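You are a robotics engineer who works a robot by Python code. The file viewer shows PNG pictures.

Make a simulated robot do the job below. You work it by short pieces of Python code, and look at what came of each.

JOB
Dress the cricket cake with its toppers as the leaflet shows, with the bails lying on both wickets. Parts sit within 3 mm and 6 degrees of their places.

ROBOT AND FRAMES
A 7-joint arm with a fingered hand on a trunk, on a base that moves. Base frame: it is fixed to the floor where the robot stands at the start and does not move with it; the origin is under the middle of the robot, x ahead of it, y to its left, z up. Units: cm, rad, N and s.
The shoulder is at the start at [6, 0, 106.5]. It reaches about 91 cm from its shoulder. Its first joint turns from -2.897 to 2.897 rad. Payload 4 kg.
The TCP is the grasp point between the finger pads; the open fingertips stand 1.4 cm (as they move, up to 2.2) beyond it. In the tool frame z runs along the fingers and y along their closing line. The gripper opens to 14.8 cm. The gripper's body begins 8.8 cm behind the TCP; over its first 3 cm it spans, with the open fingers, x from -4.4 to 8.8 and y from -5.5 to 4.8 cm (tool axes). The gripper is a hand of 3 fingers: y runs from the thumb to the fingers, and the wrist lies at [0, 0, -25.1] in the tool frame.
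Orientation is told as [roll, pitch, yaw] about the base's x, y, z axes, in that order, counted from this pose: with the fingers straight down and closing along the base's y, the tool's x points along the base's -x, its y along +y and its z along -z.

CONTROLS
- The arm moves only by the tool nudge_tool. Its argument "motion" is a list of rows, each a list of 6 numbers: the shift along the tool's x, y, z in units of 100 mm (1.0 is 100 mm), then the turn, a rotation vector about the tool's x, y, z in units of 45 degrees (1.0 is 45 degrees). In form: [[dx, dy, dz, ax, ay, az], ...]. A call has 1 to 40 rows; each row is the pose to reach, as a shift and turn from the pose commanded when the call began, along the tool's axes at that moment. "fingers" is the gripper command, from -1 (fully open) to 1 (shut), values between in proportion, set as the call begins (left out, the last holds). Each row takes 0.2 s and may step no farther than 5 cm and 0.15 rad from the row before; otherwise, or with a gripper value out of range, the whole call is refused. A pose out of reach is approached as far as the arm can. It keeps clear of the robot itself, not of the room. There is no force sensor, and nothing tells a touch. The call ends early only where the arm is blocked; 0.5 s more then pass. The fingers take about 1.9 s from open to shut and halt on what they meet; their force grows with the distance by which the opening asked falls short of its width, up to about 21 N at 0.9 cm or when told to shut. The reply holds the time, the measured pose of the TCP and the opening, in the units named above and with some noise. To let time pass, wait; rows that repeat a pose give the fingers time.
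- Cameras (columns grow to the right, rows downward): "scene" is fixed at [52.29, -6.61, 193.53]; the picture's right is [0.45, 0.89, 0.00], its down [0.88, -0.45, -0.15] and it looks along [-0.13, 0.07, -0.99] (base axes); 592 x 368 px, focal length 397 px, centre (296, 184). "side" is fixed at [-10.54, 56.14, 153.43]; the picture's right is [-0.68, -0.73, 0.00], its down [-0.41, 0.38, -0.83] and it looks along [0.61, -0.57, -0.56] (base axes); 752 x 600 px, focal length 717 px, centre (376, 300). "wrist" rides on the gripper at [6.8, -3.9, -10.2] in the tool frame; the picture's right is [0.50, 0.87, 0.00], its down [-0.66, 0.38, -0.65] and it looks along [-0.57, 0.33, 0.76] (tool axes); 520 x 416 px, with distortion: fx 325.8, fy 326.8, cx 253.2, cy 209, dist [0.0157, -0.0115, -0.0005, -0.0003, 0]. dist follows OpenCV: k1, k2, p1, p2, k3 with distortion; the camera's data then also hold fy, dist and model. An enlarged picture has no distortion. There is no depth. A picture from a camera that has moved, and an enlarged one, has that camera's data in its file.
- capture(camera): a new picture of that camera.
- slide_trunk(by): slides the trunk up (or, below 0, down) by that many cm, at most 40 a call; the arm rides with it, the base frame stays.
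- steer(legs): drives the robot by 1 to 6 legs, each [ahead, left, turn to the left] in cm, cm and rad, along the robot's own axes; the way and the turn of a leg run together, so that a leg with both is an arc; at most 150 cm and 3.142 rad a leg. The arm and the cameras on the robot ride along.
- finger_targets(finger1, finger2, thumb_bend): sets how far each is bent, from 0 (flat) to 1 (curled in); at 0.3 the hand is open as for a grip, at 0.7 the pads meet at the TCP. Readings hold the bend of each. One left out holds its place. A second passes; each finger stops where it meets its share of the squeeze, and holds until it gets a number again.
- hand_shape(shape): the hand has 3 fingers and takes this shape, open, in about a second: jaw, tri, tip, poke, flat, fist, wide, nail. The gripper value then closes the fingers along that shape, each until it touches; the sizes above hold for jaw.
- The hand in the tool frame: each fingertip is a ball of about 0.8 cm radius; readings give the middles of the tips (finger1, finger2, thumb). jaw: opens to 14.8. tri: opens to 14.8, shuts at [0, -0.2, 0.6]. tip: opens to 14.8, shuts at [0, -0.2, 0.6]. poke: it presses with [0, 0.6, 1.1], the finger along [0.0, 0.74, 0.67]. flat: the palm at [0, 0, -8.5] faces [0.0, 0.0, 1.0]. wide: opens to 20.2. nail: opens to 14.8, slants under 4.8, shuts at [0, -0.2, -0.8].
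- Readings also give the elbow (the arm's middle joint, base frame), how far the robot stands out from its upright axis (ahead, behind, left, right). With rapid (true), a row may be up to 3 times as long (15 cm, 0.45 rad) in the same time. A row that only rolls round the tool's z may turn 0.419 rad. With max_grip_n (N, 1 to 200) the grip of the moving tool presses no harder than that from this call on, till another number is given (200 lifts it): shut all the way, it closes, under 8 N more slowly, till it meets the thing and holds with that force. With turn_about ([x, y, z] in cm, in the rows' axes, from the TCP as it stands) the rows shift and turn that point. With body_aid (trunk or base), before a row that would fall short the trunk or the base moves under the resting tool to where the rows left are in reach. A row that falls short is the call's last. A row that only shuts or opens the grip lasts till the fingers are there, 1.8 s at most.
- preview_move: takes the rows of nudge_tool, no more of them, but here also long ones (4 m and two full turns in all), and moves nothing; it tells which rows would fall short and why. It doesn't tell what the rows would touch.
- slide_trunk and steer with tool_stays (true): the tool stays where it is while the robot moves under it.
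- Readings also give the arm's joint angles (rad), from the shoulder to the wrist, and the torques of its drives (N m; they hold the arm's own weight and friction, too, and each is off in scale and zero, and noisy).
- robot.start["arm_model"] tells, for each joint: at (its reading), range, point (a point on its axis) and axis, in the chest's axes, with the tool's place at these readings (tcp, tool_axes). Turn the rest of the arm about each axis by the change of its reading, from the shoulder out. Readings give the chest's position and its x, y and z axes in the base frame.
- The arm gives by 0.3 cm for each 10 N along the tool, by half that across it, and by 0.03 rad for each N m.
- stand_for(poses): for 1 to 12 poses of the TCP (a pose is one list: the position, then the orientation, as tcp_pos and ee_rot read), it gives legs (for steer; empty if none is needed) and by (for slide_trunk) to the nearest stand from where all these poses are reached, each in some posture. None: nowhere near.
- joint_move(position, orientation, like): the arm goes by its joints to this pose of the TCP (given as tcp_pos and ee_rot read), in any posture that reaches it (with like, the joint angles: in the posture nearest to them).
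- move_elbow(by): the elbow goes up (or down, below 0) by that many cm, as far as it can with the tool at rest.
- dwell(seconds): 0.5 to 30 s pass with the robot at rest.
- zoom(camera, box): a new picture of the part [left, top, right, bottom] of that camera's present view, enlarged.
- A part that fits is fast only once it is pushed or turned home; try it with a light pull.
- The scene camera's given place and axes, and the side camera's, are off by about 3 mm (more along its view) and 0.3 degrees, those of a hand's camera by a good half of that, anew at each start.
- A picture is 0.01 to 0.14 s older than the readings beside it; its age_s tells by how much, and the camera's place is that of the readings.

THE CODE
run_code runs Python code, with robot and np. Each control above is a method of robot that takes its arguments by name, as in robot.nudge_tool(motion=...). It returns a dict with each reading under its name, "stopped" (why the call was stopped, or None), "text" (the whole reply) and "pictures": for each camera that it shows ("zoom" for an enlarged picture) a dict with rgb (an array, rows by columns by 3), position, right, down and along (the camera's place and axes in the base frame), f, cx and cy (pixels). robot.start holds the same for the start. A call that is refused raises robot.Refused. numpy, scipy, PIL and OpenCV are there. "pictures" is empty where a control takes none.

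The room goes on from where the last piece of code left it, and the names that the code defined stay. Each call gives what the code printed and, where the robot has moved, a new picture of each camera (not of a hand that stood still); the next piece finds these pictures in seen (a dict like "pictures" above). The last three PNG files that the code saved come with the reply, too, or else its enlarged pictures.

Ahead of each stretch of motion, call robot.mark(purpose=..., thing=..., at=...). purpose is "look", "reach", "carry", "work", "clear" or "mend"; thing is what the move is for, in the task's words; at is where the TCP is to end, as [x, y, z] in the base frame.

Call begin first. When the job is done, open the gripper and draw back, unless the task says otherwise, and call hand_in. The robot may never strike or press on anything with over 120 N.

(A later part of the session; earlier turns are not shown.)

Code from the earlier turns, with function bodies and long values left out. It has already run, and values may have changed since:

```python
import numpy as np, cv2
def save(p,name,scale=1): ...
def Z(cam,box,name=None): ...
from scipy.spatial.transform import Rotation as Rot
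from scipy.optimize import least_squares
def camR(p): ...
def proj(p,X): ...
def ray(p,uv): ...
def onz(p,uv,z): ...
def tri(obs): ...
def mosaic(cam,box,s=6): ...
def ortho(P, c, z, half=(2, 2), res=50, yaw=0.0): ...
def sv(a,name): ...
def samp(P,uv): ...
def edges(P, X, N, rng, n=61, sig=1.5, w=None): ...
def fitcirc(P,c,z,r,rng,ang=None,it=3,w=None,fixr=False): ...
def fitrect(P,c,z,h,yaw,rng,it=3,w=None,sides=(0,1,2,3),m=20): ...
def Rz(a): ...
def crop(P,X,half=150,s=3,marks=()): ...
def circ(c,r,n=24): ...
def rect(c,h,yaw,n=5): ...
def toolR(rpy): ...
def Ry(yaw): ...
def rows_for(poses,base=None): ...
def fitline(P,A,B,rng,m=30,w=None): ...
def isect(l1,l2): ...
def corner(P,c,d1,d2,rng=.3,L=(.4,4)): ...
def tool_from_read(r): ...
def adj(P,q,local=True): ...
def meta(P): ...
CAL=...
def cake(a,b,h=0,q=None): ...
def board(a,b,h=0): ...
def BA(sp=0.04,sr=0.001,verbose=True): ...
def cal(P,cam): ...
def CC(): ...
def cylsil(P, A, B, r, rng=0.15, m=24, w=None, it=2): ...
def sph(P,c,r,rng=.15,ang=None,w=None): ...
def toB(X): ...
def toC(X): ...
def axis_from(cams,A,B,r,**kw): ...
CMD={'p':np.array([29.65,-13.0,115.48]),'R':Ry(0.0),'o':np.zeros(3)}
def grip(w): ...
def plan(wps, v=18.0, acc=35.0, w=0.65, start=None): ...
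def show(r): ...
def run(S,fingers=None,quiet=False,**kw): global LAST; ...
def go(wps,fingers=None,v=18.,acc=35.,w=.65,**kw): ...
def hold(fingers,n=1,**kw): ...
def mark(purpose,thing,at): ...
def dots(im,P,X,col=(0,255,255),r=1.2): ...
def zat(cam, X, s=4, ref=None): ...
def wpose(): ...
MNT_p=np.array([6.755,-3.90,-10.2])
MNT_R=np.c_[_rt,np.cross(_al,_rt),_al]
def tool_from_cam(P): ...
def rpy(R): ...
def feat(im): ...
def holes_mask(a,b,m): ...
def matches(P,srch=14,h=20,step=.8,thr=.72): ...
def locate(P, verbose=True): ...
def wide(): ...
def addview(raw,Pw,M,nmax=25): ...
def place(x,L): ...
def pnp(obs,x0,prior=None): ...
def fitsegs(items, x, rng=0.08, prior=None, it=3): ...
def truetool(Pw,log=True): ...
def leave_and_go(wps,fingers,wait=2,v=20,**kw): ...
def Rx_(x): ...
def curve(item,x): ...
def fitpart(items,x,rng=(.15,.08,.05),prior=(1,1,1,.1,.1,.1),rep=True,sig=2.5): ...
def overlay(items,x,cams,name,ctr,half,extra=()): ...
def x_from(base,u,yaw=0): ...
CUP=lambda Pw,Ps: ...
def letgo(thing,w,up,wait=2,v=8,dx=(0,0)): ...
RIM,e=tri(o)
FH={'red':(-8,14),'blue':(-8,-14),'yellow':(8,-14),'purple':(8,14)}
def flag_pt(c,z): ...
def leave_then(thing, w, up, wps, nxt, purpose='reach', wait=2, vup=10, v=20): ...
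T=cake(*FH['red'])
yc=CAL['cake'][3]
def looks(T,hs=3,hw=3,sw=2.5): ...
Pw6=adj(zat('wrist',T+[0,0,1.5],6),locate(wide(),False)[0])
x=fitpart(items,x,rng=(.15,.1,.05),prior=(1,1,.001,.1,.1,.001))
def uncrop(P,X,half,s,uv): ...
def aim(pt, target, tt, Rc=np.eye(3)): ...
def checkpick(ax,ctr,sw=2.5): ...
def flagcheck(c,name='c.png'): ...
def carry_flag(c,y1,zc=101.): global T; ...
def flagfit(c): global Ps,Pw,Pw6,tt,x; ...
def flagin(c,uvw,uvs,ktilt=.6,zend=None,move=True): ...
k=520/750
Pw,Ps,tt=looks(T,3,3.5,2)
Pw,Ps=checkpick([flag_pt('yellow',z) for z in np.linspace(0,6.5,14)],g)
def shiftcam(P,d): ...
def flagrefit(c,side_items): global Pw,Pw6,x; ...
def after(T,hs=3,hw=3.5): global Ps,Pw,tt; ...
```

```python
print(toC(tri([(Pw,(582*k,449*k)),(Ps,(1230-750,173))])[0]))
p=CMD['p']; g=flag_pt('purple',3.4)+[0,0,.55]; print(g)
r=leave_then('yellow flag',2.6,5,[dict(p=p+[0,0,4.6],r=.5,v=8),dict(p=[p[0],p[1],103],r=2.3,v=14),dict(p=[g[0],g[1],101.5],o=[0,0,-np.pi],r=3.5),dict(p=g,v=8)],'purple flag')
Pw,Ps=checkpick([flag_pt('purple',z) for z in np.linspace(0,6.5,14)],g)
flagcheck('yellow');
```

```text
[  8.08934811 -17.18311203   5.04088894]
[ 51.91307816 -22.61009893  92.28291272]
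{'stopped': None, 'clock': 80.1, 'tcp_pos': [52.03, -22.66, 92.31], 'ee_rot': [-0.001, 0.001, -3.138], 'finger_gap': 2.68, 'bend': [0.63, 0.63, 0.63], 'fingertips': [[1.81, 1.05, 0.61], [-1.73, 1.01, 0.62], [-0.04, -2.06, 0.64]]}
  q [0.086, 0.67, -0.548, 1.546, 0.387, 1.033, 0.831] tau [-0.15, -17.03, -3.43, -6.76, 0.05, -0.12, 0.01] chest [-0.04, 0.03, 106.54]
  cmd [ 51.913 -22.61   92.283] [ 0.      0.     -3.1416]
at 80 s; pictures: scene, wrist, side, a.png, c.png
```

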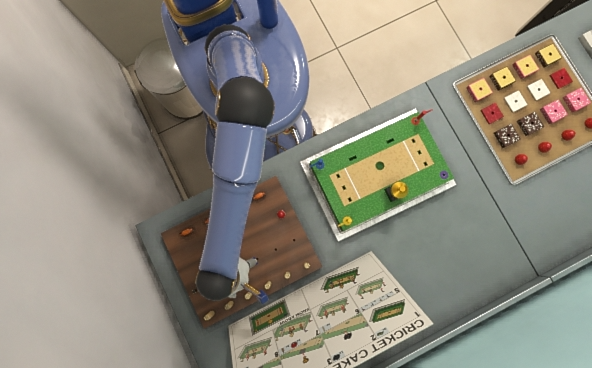

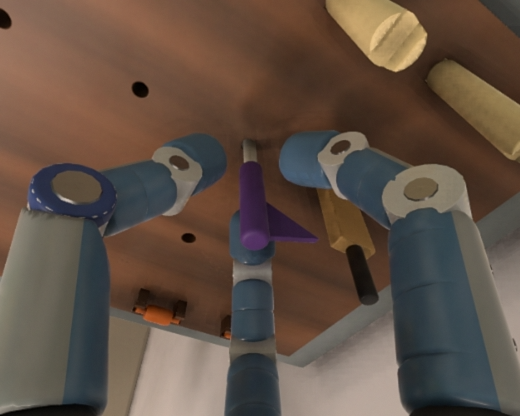

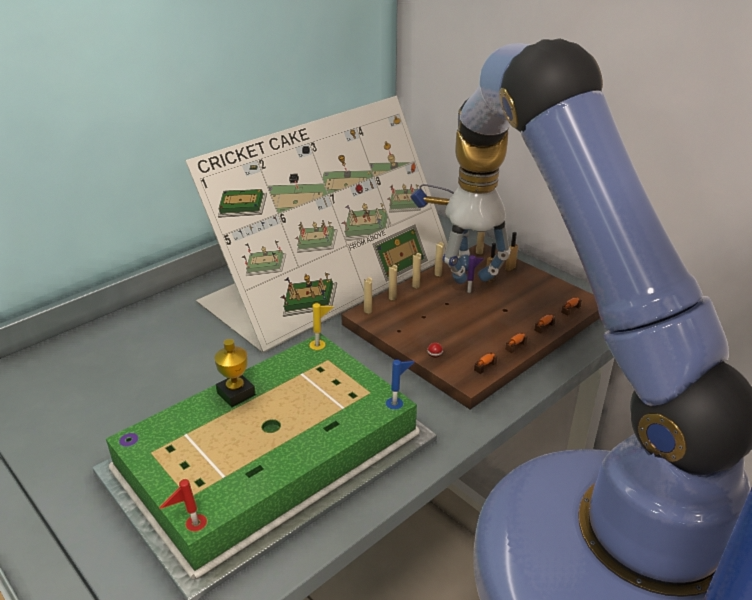

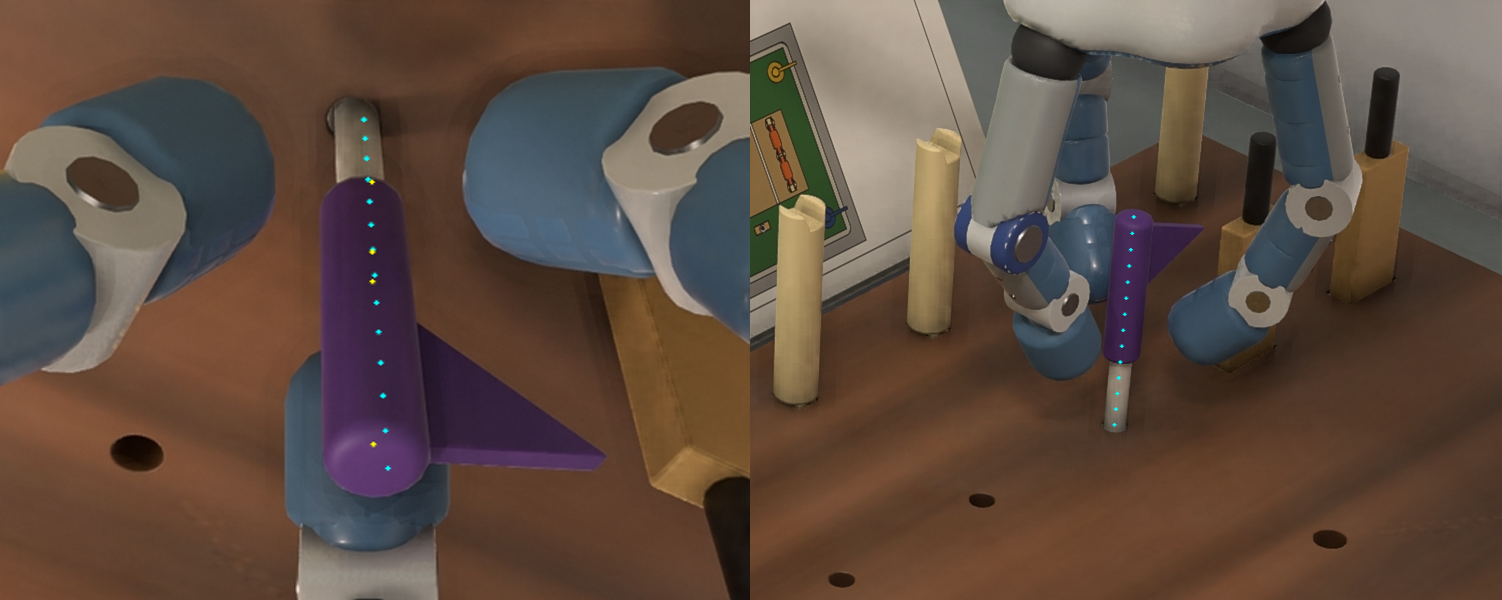

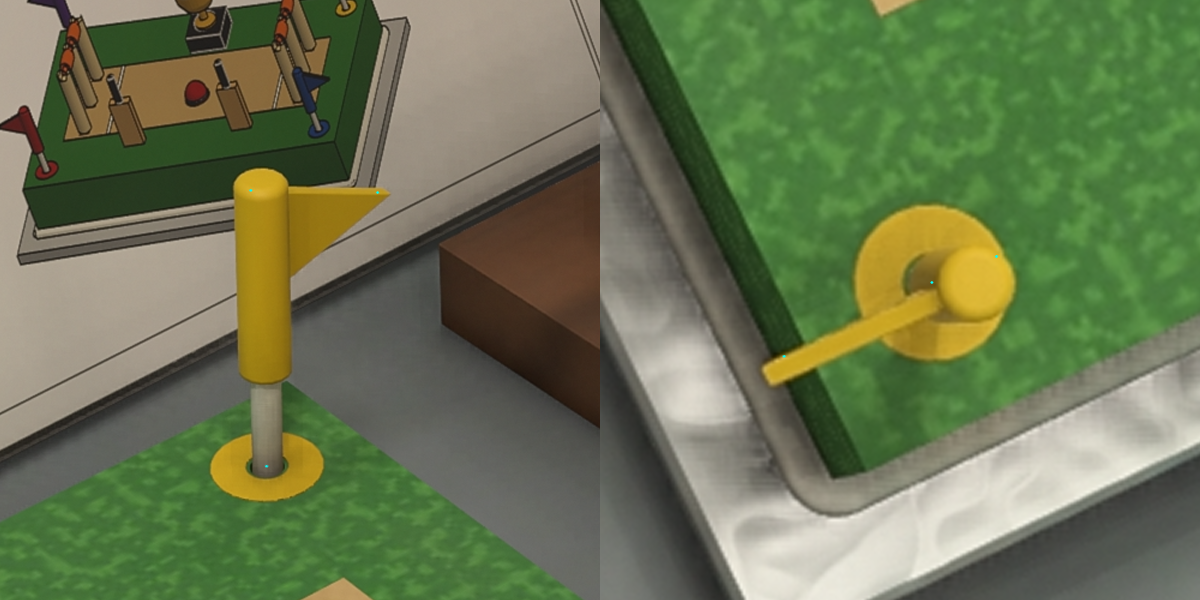

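```python
r=hold(1.0,max_grip_n=8,quiet=True); print(r['finger_gap'],r['fingertips'])
p=CMD['p']; T=cake(*FH['purple']); mark('carry','purple flag',T+[0,0,3.95]); y1=yc-.035
wps=[dict(p=p+[0,0,2.2],v=5,r=.3),dict(p=[p[0],p[1],102.5],r=4,v=14),dict(p=[43.5,27,102.5],yaw=-.6,r=14),dict(p=[T[0]-.1,T[1]-.15,102],yaw=y1,r=2.5),dict(p=[T[0]-.1,T[1]-.15,98.5],v=6)]
S=plan(wps,v=20,w=.7); print(len(S),'nearest trophy',np.linalg.norm(S[:,:2]-RIM[:2],axis=1).min(),'yellow',np.linalg.norm(S[:,:2]-cake(8,-14)[:2],axis=1).min())
assert np.linalg.norm(S[:,:2]-RIM[:2],axis=1).min()>5.5
r=run(S); flagfit('purple'); flagrefit('purple',[])
```

```text
0.55 [[1.02, 0.54, 0.59], [-0.96, 0.61, 0.56], [-0.02, -1.03, 0.62]]
30 nearest trophy 7.512451788893933 yellow 6.779703562695195
{'stopped': None, 'clock': 87.9, 'tcp_pos': [54.34, 35.97, 98.47], 'ee_rot': [-0.002, 0.004, -0.065], 'finger_gap': 0.68, 'bend': [0.69, 0.68, 0.68], 'fingertips': [[0.91, 0.47, 0.58], [-1.1, 0.43, 0.47], [-0.05, -0.96, 0.46]]}
  q [-0.574, 0.859, 0.143, 0.895, -0.108, 1.396, -0.819] tau [0.1, -20.78, 0.35, -8.03, 0.07, -0.1, 0.04] chest [-0.05, 0.05, 106.53]
  cmd [54.31  35.873 98.5  ] [ 0.      0.     -0.0642]
locate n 91 med err 0.0016 q [ 0.2524 -0.1228  0.037  -0.0009  0.0002  0.    ]
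true-cmd [-0.081  0.101  0.006] [-0.0017  0.0059 -0.0004]
res [0.016, 0.018, 0.002]
pin end [ 7.9085232  13.85150879  0.87201947] tilt [-0.0336  0.0148  0.9993]
ring seen off [-0.013  0.007  0.   ] 1.095
res [0.001, 0.004, 0.007]
pin end [ 8.18130894 14.00468095  0.87201948] tilt [-0.0449  0.0093  0.9989]
at 88 s; pictures: scene, wrist, side, b.png, a.png
```

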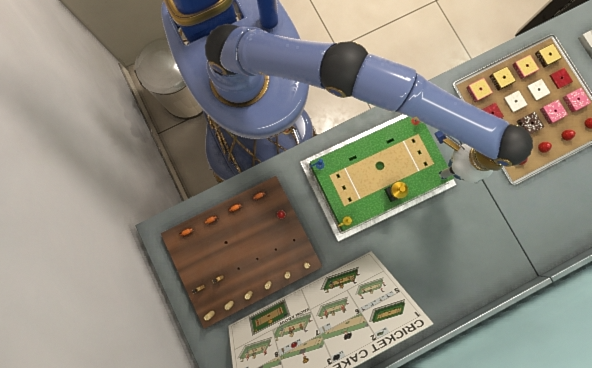

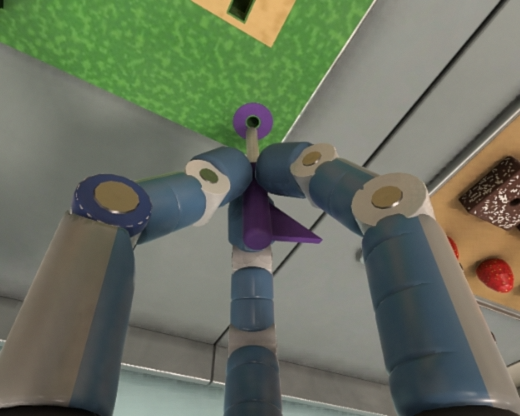

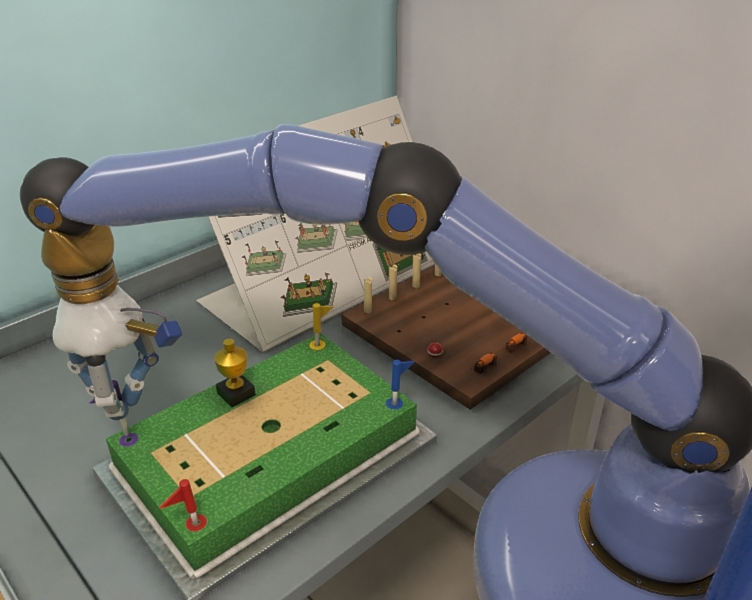

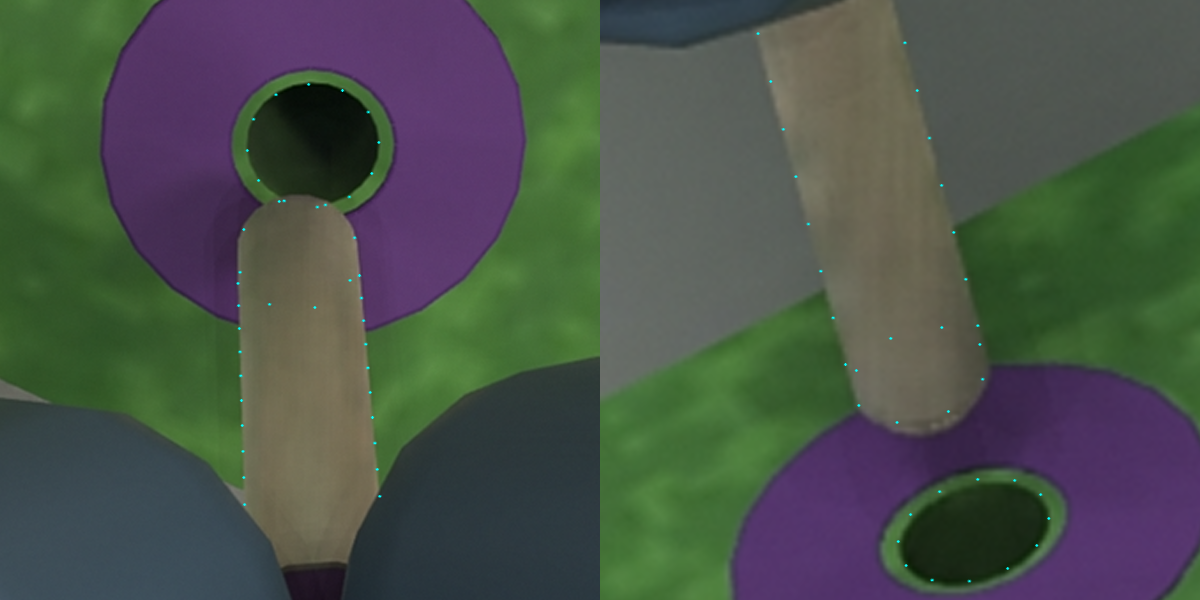

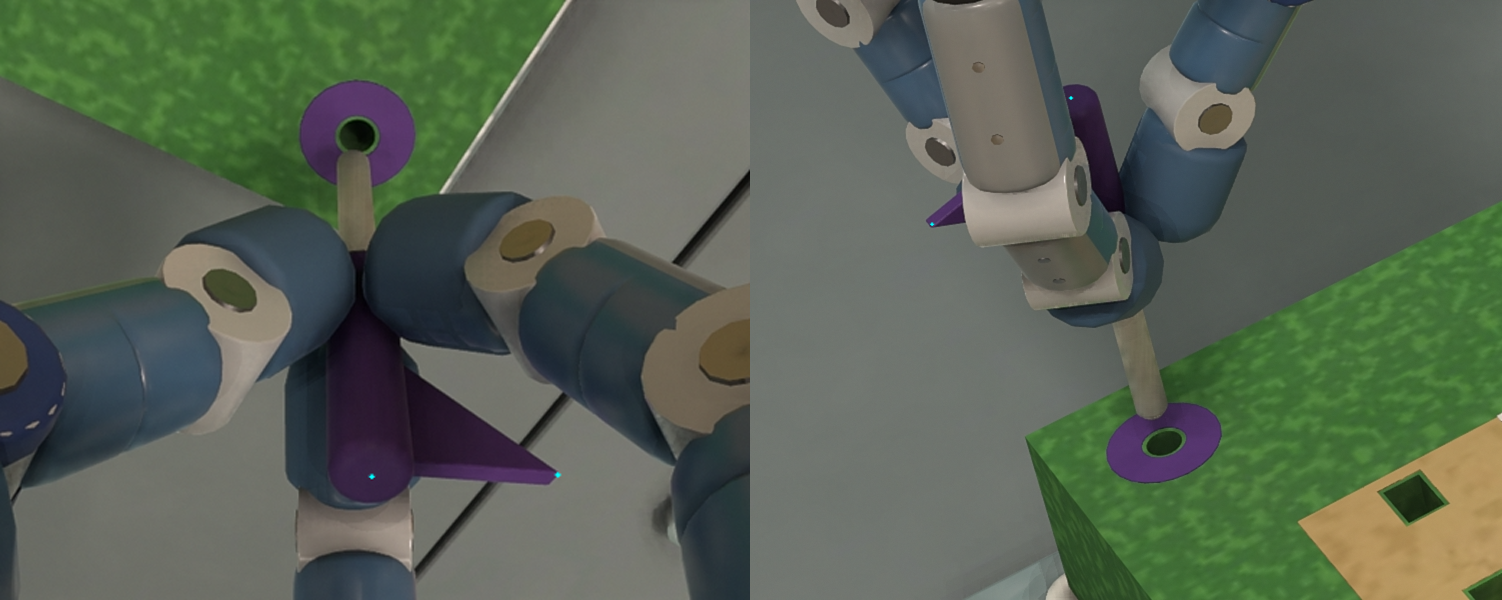

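```python
flagrefit('purple',[(Ps,'cyl',6.0,7.7,.51,(1,))])
flagin('purple',(554*k,479*k),(929-750,223),move=False)
```

```text
ring seen off [-0.  0.  0.] 1.095
res [0.001, 0.003, 0.005, 0.001]
pin end [ 8.17549138 13.99995834  0.87201948] tilt [-0.0383  0.0139  0.9992]
pennant [-0.067 -2.952  6.764] [0.005 0.005] dyaw deg 1.31 dz -0.026
[ 8.177 14.     0.846] [54.261 35.828 98.061] [54.277 35.822 95.941] [ 0.0068  0.0234 -0.0413]
at 88 s; pictures: b.png, a.png
```

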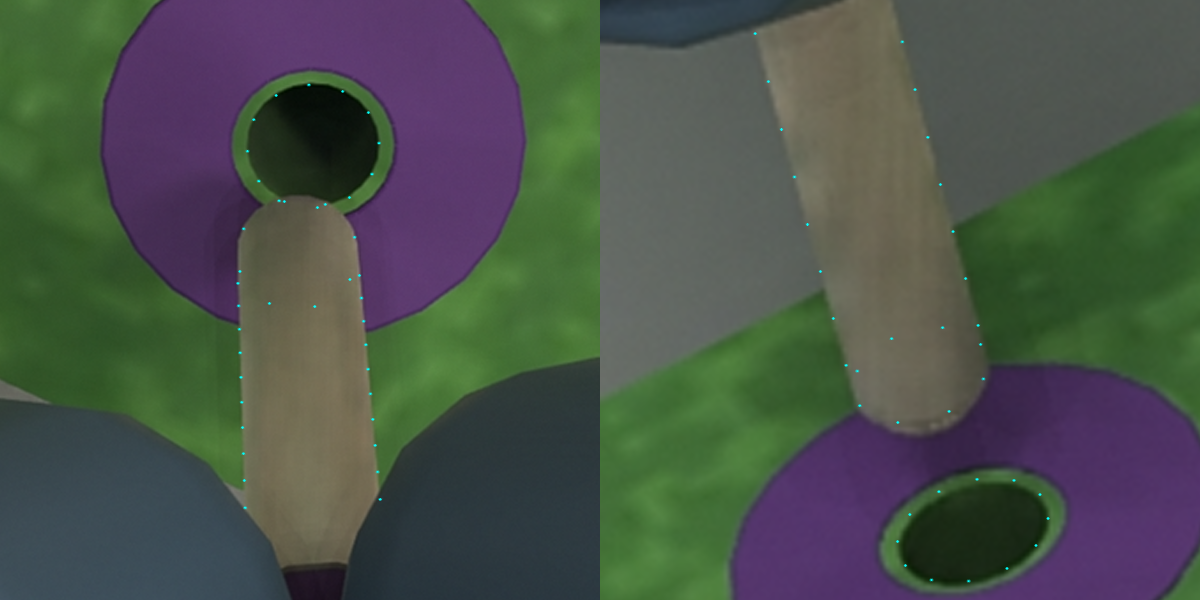

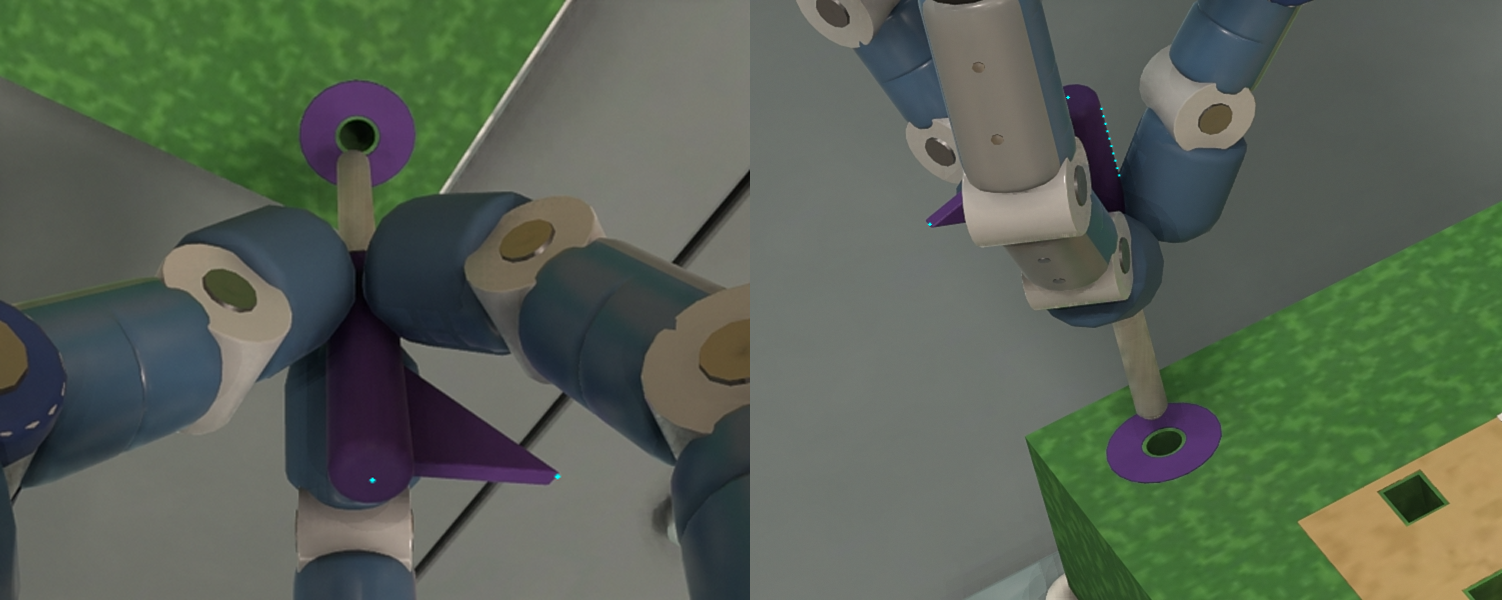

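```python
r=flagin('purple',(554*k,479*k),(929-750,223)); after(T)
```

```text
pennant [-0.067 -2.952  6.764] [0.005 0.005] dyaw deg 1.31 dz -0.026
[ 8.177 14.     0.846] [54.261 35.828 98.061] [54.277 35.822 95.941] [ 0.0068  0.0234 -0.0413]
{'stopped': None, 'clock': 89.8, 'tcp_pos': [54.35, 35.75, 95.87], 'ee_rot': [0.006, 0.025, -0.042], 'finger_gap': 0.0, 'bend': [0.69, 0.69, 0.7], 'fingertips': [[0.81, 0.44, 0.73], [-0.91, 0.45, 0.6], [0.04, -0.56, 0.64]]}
  q [-0.559, 0.883, 0.155, 0.934, -0.101, 1.347, -0.846] tau [-0.11, -21.03, 0.54, -7.79, 0.06, -0.02, 0.01] chest [-0.05, 0.05, 106.53]
  cmd [54.277 35.822 95.941] [ 0.0068  0.0234 -0.0413]
locate n 88 med err 0.0016 q [ 0.2187 -0.0304  0.1045 -0.0005  0.0018 -0.0022]
true-cmd [-0.056  0.088 -0.008] [ 0.0008  0.0024 -0.0017]
at 90 s; pictures: scene, wrist, side, a.png
```

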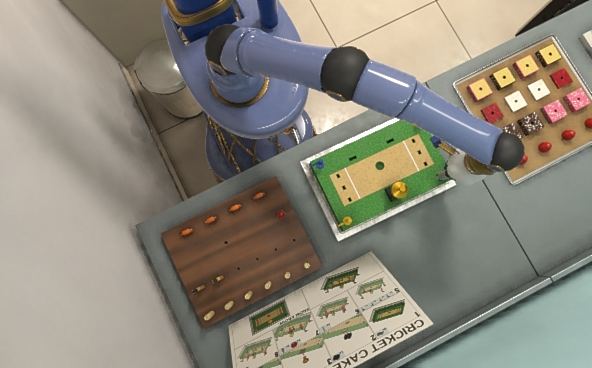

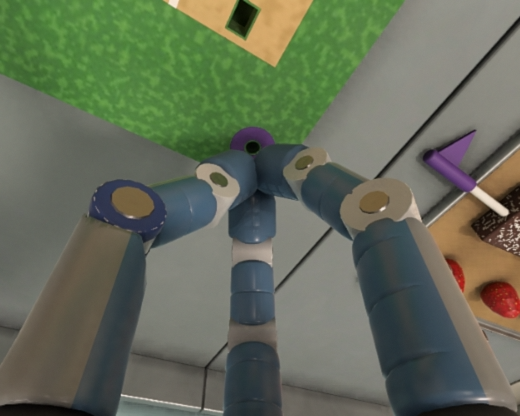

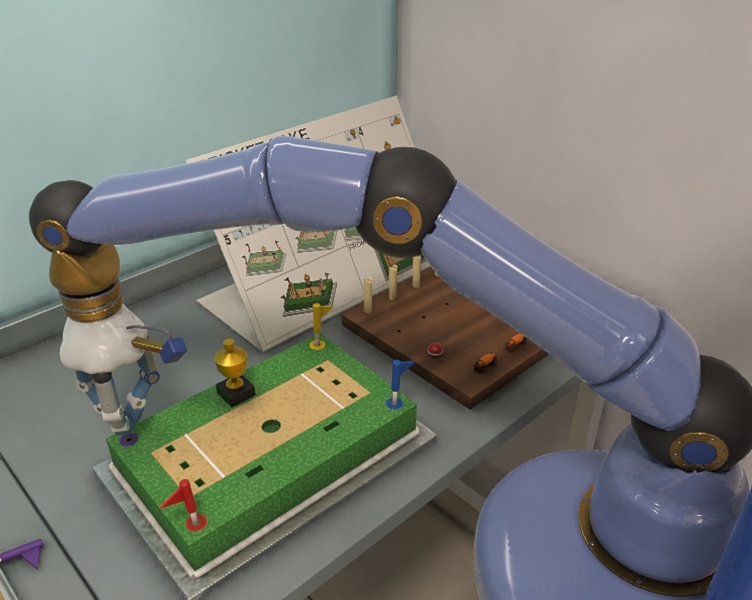

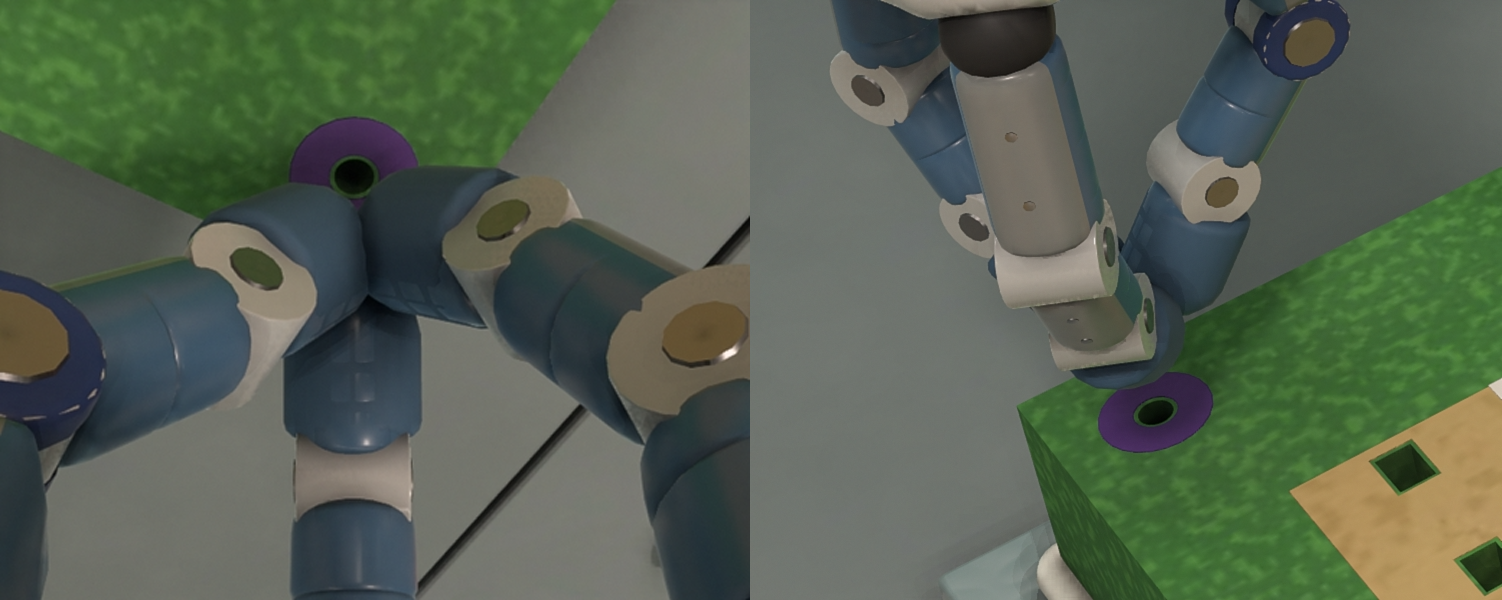

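```python
q,M=locate(wide())
Ww=wide(); Pw=adj(Ww,q); Ps0=cal(seen['side'],'side')
X,e=tri([(Pw,(431,158)),(Ps0,(41,543))]); print(X,e)
Fw=Z('wrist',[400,110,520,240]); Fs=Z('side',[0,510,112,600]); Fc=Z('scene',[440,90,592,200])
for P in(Fw,Fs,Fc): samp(P,np.zeros((2,2)))
Fw=adj(cal(Fw,'wrist'),q); Fs=cal(Fs,'side'); Fc=cal(Fc,'scene')
save(Fw,'a.png',1.6); save(Fs,'b.png'); save(Fc,'c.png',1.5)
```

```text
locate n 88 med err 0.0016 q [ 0.213  -0.0318  0.0953 -0.0005  0.002  -0.0022]
[52.00798264 48.87028027 86.86409131] [0.07706953408190072, 0.0770695340819073]
at 90 s; pictures: a.png, b.png, c.png
```

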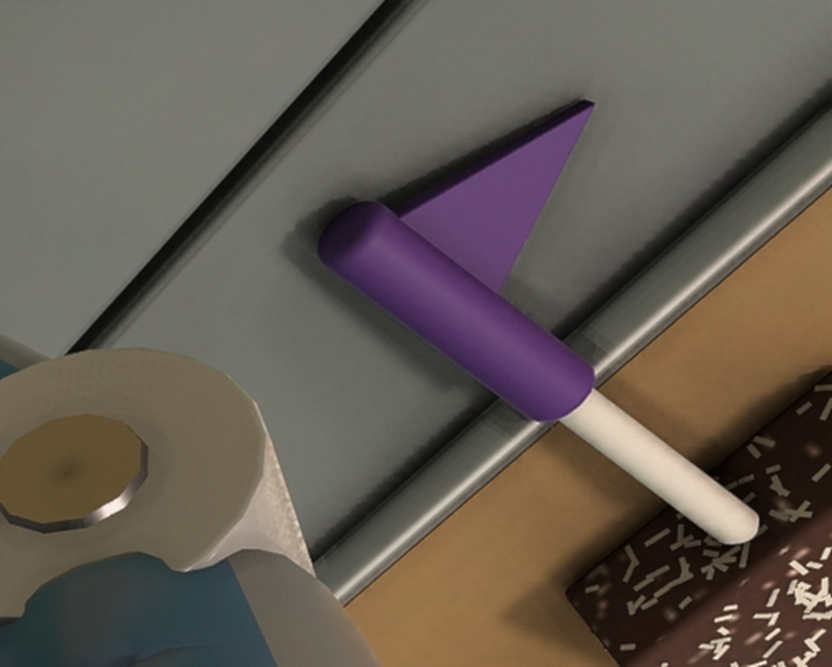

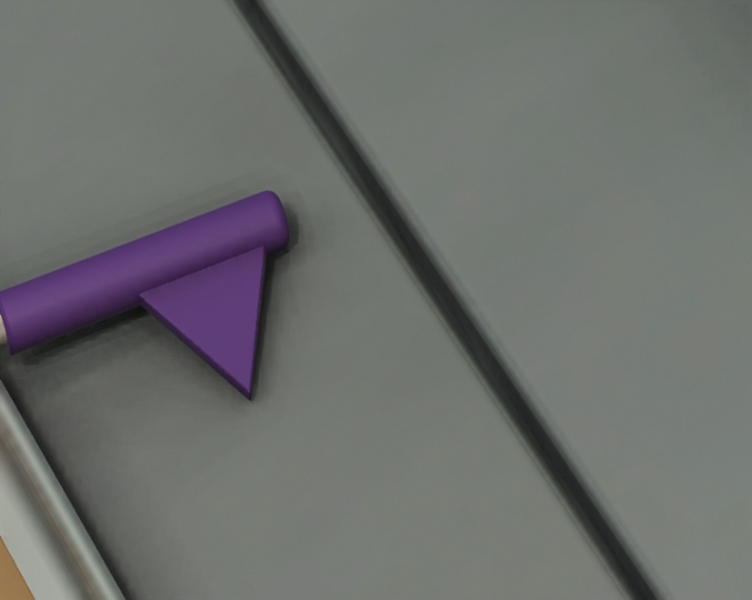

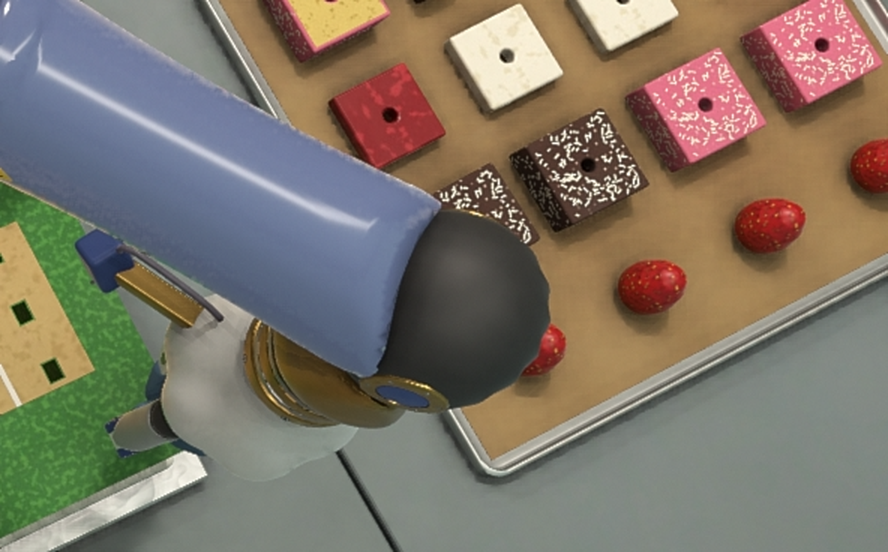

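```python
ptip,e=tri([(Fw,(590/1.6,101/1.6)),(Fs,(250,397))]); print('pennant tip',ptip,e)
head,e=tri([(Fw,(350/1.6,230/1.6)),(Fs,(280,219))]); print('head',head,e)
se,e=tri([(Fw,(562/1.6,390/1.6)),(Fs,(3,322))]); print('sleeve end',se,e)
u=(head-se)/np.linalg.norm(head-se); nn=ptip-head; nn-=u*(nn@u); nn/=np.linalg.norm(nn)
R=np.c_[np.cross(-nn,u),-nn,u]; x=np.r_[head-8.1*u,Rot.from_matrix(R).as_euler('xyz')]
# Euler angles are near a singularity for a lying part, so fit in a turned frame
def fitrot(items,p,R,rng=(.15,.08,.05),prior=(1,1,1,.2,.2,.2)):
    prior=np.array(prior,float)
    def mk(q): return np.r_[p+q[:3],Rot.from_matrix(Rot.from_rotvec(q[3:]).as_matrix()@R).as_euler('xyz')]
    q=np.zeros(6)
    for g in rng:
        D=[]
        for it in items:
            P,L,X,N=curve(it,mk(q)); off,st=edges(P,X,N,g,sig=2.5*.08/max(g,.08)+.5); D.append((L,N,(X*N).sum(1)+off))
        s=least_squares(lambda q:np.r_[np.concatenate([(place(mk(q),L)*N).sum(1)-t for L,N,t in D])/.01,q/prior],q,loss='cauchy',f_scale=max(1,g/.05),x_scale=[.1]*3+[.02]*3); q=s.x
    x=mk(q); print('res',[round(float(np.median(np.abs((place(x,L)*N).sum(1)-t))),3) for L,N,t in D]); return x
items=[(Fw,'cyl',.3,3.5,.3),(Fw,'cyl',4.1,5.3,.51),(Fw,'cyl',5.5,7.8,.51,(1,)),(Fs,'cyl',4.2,5.5,.51),(Fs,'seg',(-.14,-.7,7.85),(-.14,-2.8,6.85)),(Fs,'seg',(-.14,-.7,5.75),(-.14,-2.8,6.72))]
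xf=fitrot(items[:2]+items[3:4],x[:3],R,prior=(.1,.1,.1,.05,.01,.05))
print('pin end',xf[:3],'axis',Rx_(xf)[:,2],'pennant dir',-Rx_(xf)[:,1],'head',place(xf,(0,0,8.18)),'sleeve end',place(xf,(0,0,3.88)))
mk=[place(xf,circ((0,0,z),r,10)) for z,r in[(0,.3),(3.88,.5),(8.18,.35)]]+[place(xf,[(s*.14,y,z) for s in(-1,1) for y,z in[(-.5,7.9),(-2.96,6.79),(-.5,5.7)]])]
overlay(items[:2]+items[3:4],xf,[Fw,Fs],'a.png',place(xf,(0,0,5)),5,mk)
# tray and table
ztab=place(xf,(0,0,8.0))[2]-.5; print('table about',ztab)
for a,b in [((340,578),None),((820,130),None),((585,352),None)]: print('rim line at z+0.9',onz(Fw,np.array(a)/1.6,ztab+.9).round(2))
for a in [(0,395),(110,590)]: print('rim side',onz(Fs,a,ztab+.9).round(2))
Pc0=cal(robot.start['pictures']['scene'],'scene'); 
for a in [(514,184),(453,79)]: print('rim scene',onz(Pc0,a,ztab+.9).round(2))
print('choc corner',onz(Fw,np.array((566,597))/1.6,ztab+.2).round(2))
```

```text
pennant tip [49.27622825 50.39966202 86.34649627] [0.004978997004853397, 0.0049789970048693755]
head [52.02382902 48.73769216 86.70909788] [0.015076937461438131, 0.015076937461463292]
sleeve end [52.39973461 52.8589175  87.40806587] [0.009421461189164548, 0.00942146118917566]
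res [0.002, 0.008, 0.002]
pin end [52.79185043 56.69704683 87.96039871] axis [-0.08930904 -0.98265067 -0.16254711] pennant dir [-0.97260102  0.12121128 -0.19838114] head [52.06130246 48.65896437 86.63076338] sleeve end [52.44533134 52.88436224 87.32971594]
table about 86.16002185768059
rim line at z+0.9 [56.58 53.14 87.06]
rim line at z+0.9 [48.14 52.76 87.06]
rim line at z+0.9 [51.88 52.97 87.06]
rim side [51.38 53.37 87.06]
rim side [46.69 53.37 87.06]
rim scene [65.28 53.89 87.06]
rim scene [31.81 54.15 87.06]
choc corner [55.54 57.61 86.36]
at 90 s; pictures: a.png
```

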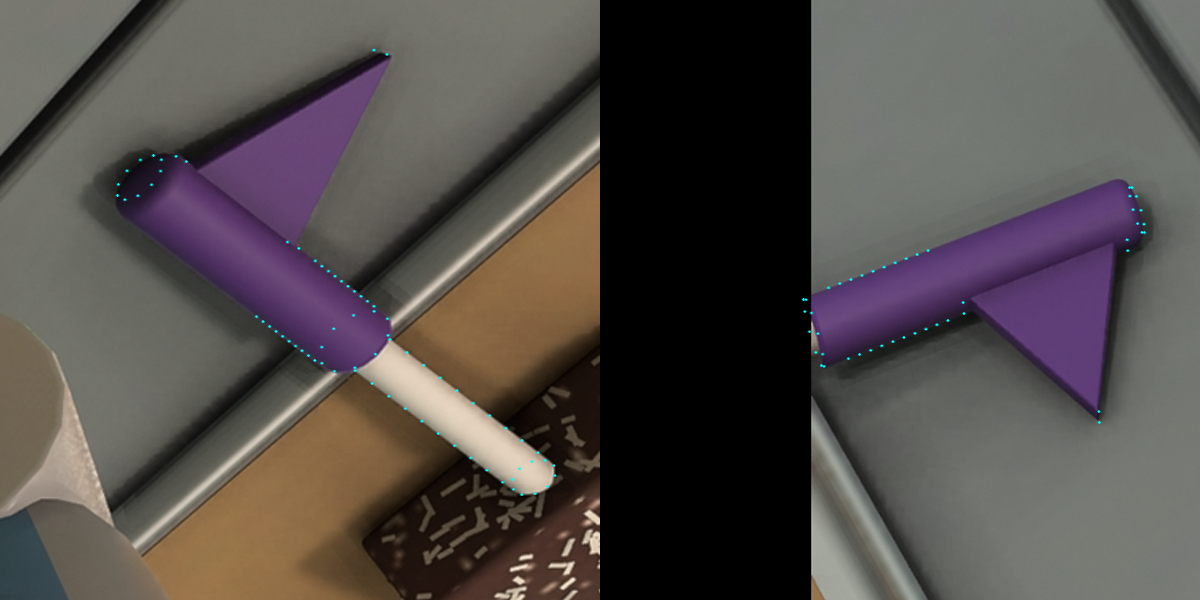

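```python
ZT=86.17
def handballs(p,R,rs=(1.,1.,1.)):
    B=[]
    for nm,az,r in zip(('f1','f2','th'),(30,150,-90),rs):
        e=np.array([np.cos(np.radians(az)),np.sin(np.radians(az)),0]); zz=np.array([0,0,1.])
        J=[e*r+zz*.6,e*np.interp(r,[.8,3.85,8.2],[2.7,5.39,8.4])-zz*np.interp(r,[.8,3.85,8.2],[1.2,1.5,2.0]),e*np.interp(r,[.8,3.85,8.2],[4.7,6.09,7.3])-zz*np.interp(r,[.8,3.85,8.2],[4.2,4.86,5.4]),e*3.9-zz*9.2]
        rad=[.8,1.2,1.35,1.2]
        for i in range(3):
            for t in (0,.25,.5,.75): B.append((nm+str(i+t),J[i]*(1-t)+J[i+1]*t,rad[i]*(1-t)+rad[i+1]*t))
        B.append((nm+'palm',e*3.2-zz*10.5,2.2))
    for z in (13,16,19,22): B.append(('body',np.array([0,0,-z]),4.4))
    B.append(('wrist',np.array([0,0,-25.1]),6.))
    B.append(('cam',MNT_p-1.0*MNT_R[:,2],2.4))
    return [(n,p+R@c,r) for n,c,r in B]
def d_box(X,c,h,yaw=0):
    q=np.abs(Rz(-yaw)@(X-c))-h; return np.linalg.norm(np.maximum(q,0))+min(q.max(),0)
def d_cyl(X,c,r,z1):
    a=np.linalg.norm((X-c)[:2])-r; b=X[2]-z1; return np.hypot(max(a,0),max(b,0))+min(max(a,b),0)
zc=CAL['cake'][2]
OBST={'table':lambda X:X[2]-ZT,'cake':lambda X:d_box(X,cake(0,0,-3),(10,16,3),yc),'cakeboard':lambda X:d_box(X,cake(0,0,-5.5),(12,18,.5),yc),
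 'trophy':lambda X:min(d_cyl(X,RIM,2.0,zc+6.6),d_cyl(X,RIM,.7,zc+8.3),d_cyl(X,RIM,2.55,zc+1.5)),
 'rim':lambda X:np.hypot(X[1]-53.4,X[2]-86.72)-.38,'traycakes':lambda X:d_box(X,np.array([47,75,87.5]),(10,17.5,2))}
def addflag(c):
    a,b=FH[c]; s=np.sign(b); OBST[c]=lambda X:min(d_cyl(X,cake(a,b+.15*s),.6,zc+6.5),d_box(X,cake(a,b+1.7*s,5.1),(.2,1.5,1.1),yc))
for c in('red','blue','yellow'): addflag(c)
def clear(p,R,rs=(1,1,1),skip=(),extra=()):
    out={}
    for n,c,r in handballs(p,R,rs)+[(n,p+R@np.array(c),r) for n,c,r in extra]:
        for k,f in OBST.items():
            if k in skip: continue
            d=f(c)-r
            if d<out.get(k,(9e9,))[0]: out[k]=(round(float(d),2),n)
    return {k:v for k,v in out.items() if v[0]<3}
def pathclear(S,rs=(1,1,1),skip=(),extra=()):
    out={}; S=np.vstack([np.r_[CMD['p'],CMD['o']],S]) if len(S)>1 else S; S2=np.array([S[i]+(S[i+1]-S[i])*t for i in range(len(S)-1) for t in(0,.5)]+[S[-1]])
    for i,q in enumerate(S2):
        for k,v in clear(q[:3],toolR(q[3:]),rs,skip,extra).items():
            if v[0]<out.get(k,(9e9,))[0]: out[k]=v+(i/2,)
    return out
dd=-Rx_(xf)[:,2]; ll=np.cross(dd,[0,0,1]); ll/=np.linalg.norm(ll); ee=np.cross(ll,dd); phi=np.radians(20)
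tz=-ee*np.cos(phi)+dd*np.sin(phi); Rg=np.c_[np.cross(ll,tz),ll,tz]
G=place(xf,(0,0,8.18-3.2)); pg=G+.27*ee-Rg@[0,-.92,.6]; og=rpy(Rg); print('grasp',pg.round(2),og.round(3),clear(pg,Rg,(1,1,3)))
Rf_t=Rg.T@Rx_(xf); pf_t=Rg.T@(xf[:3]-pg)+[0,.3,0]; print('flag in tool',pf_t,Rf_t.round(2))
T=cake(8,14)
for hdeg in(-40,-45,-50):
    Ri=toolR([0,np.radians(70),np.radians(hdeg)]); 
    if (Ri@Rf_t)[2,2]<.9: Ri=toolR([0,-np.radians(70),np.radians(hdeg)])
    pi_=T+[0,0,-1.6]-Ri@pf_t; print(hdeg,rpy(Ri).round(2),pi_.round(2),(Ri@Rf_t).round(2)[:,1:].T,clear(pi_,Ri,(1,1,1.7)))
    r=robot.preview_move(motion=rows_for([(pg+[0,0,3],Rg),(pg,Rg),(pg+[0,-4,14],Rg),(pi_+[0,0,6],Ri),(pi_,Ri)])); print(r['text'])
```

```text
grasp [53.23 51.38 87.94] [ 0.     0.512 -1.661] {'table': (0.02, 'f20'), 'rim': (0.33, 'f10')}
flag in tool [ 4.58732381 -0.62        2.55697732] [[-0.34  0.07 -0.94]
 [ 0.2   0.98 -0.  ]
 [ 0.92 -0.19 -0.34]]
-40 [-0.   -1.22 -0.7 ] [54.17 37.03 95.77] [[ 0.48  0.88 -0.  ]
 [ 0.   -0.    1.  ]] {'cake': (0.95, 'f11'), 'red': (2.77, 'cam')}
every row is in reach
fingertips at the last pose, as now bent (base frame): [[54.7, 37.0, 94.8], [55.1, 36.7, 96.3], [54.2, 36.2, 95.6]]
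-45 [ 0.   -1.22 -0.79] [54.26 37.05 95.77] [[ 0.55  0.83  0.  ]
 [ 0.   -0.    1.  ]] {'cake': (0.98, 'f10.75')}
every row is in reach
fingertips at the last pose, as now bent (base frame): [[54.8, 37.0, 94.8], [55.2, 36.6, 96.3], [54.2, 36.2, 95.6]]
-50 [-0.   -1.22 -0.87] [54.35 37.06 95.77] [[ 0.62  0.78 -0.  ]
 [ 0.   -0.    1.  ]] {'cake': (0.99, 'f10.75')}
every row is in reach
fingertips at the last pose, as now bent (base frame): [[54.9, 37.0, 94.8], [55.2, 36.5, 96.3], [54.2, 36.2, 95.6]]
at 90 s; pictures: scene, wrist, side
```

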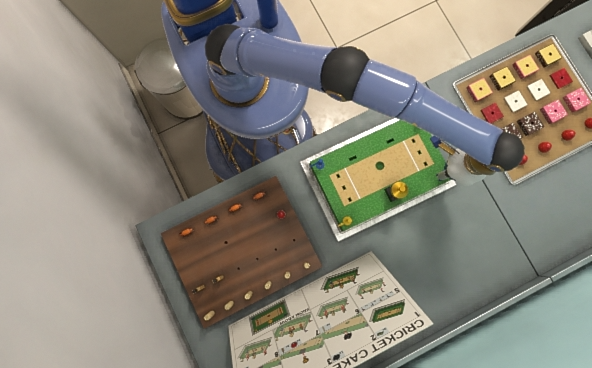

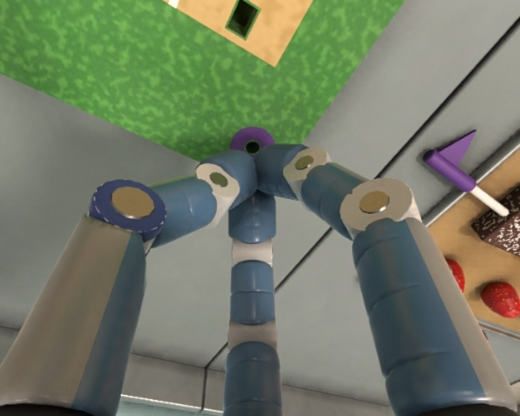

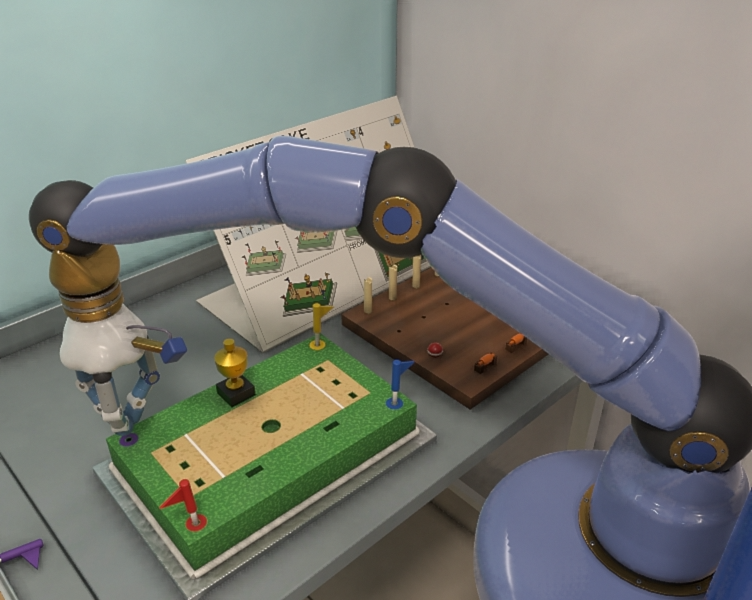

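```python
p=CMD['p']; ph=pg+[0,0,2.2]
S=plan([dict(p=p+[0,1,2.5],r=2,v=10),dict(p=[pg[0],pg[1]-.5,96.5],o=og,r=3.5),dict(p=ph,o=og,v=7)],v=14)
pc=pathclear(S); print(len(S),pc); assert all(v[0]>1.0 for v in pc.values())
mark('mend','purple flag',pg)
r=run(S)
r=robot.finger_targets(finger1=.69,finger2=.69,thumb_bend=.585); show(r)
Ww=wide(); save(Ww,'a.png',2); Fs2=Z('side',[0,480,150,600],'b.png')
```

```text
19 {'cake': (2.34, 'f20', 0.0), 'table': (2.22, 'f20', 19.0), 'rim': (2.15, 'th0', 19.0)}
{'stopped': None, 'clock': 91.9, 'tcp_pos': [53.73, 41.56, 97.71], 'ee_rot': [0.008, 0.2, -0.628], 'finger_gap': 0.0, 'bend': [0.7, 0.7, 0.7], 'fingertips': [[0.62, 0.39, 0.67], [-0.74, 0.37, 0.59], [0.03, -0.44, 0.53]]}
  q [-0.621, 1.194, 0.152, 0.281, 0.056, 1.717, -0.255] tau [-0.4, -22.49, 0.24, -8.38, 0.23, 0.04, 0.06] chest [-0.03, 0.05, 106.53]
  cmd [53.233 51.384 90.14 ] [ 0.      0.5123 -1.6614]
{'stopped': None, 'clock': 93.2, 'tcp_pos': [53.74, 41.58, 97.68], 'ee_rot': [0.006, 0.199, -0.626], 'finger_gap': 0.77, 'bend': [0.69, 0.69, 0.64], 'fingertips': [[0.83, 0.51, 0.61], [-0.87, 0.54, 0.62], [0.0, -1.55, 0.43]]}
  q [-0.621, 1.194, 0.15, 0.284, 0.054, 1.714, -0.257] tau [-0.06, -22.56, 0.41, -8.05, 0.25, 0.05, 0.02] chest [-0.05, 0.05, 106.53]
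  cmd [53.233 51.384 90.14 ] [ 0.      0.5123 -1.6614]
at 93 s; pictures: scene, wrist, side, a.png, b.png
```

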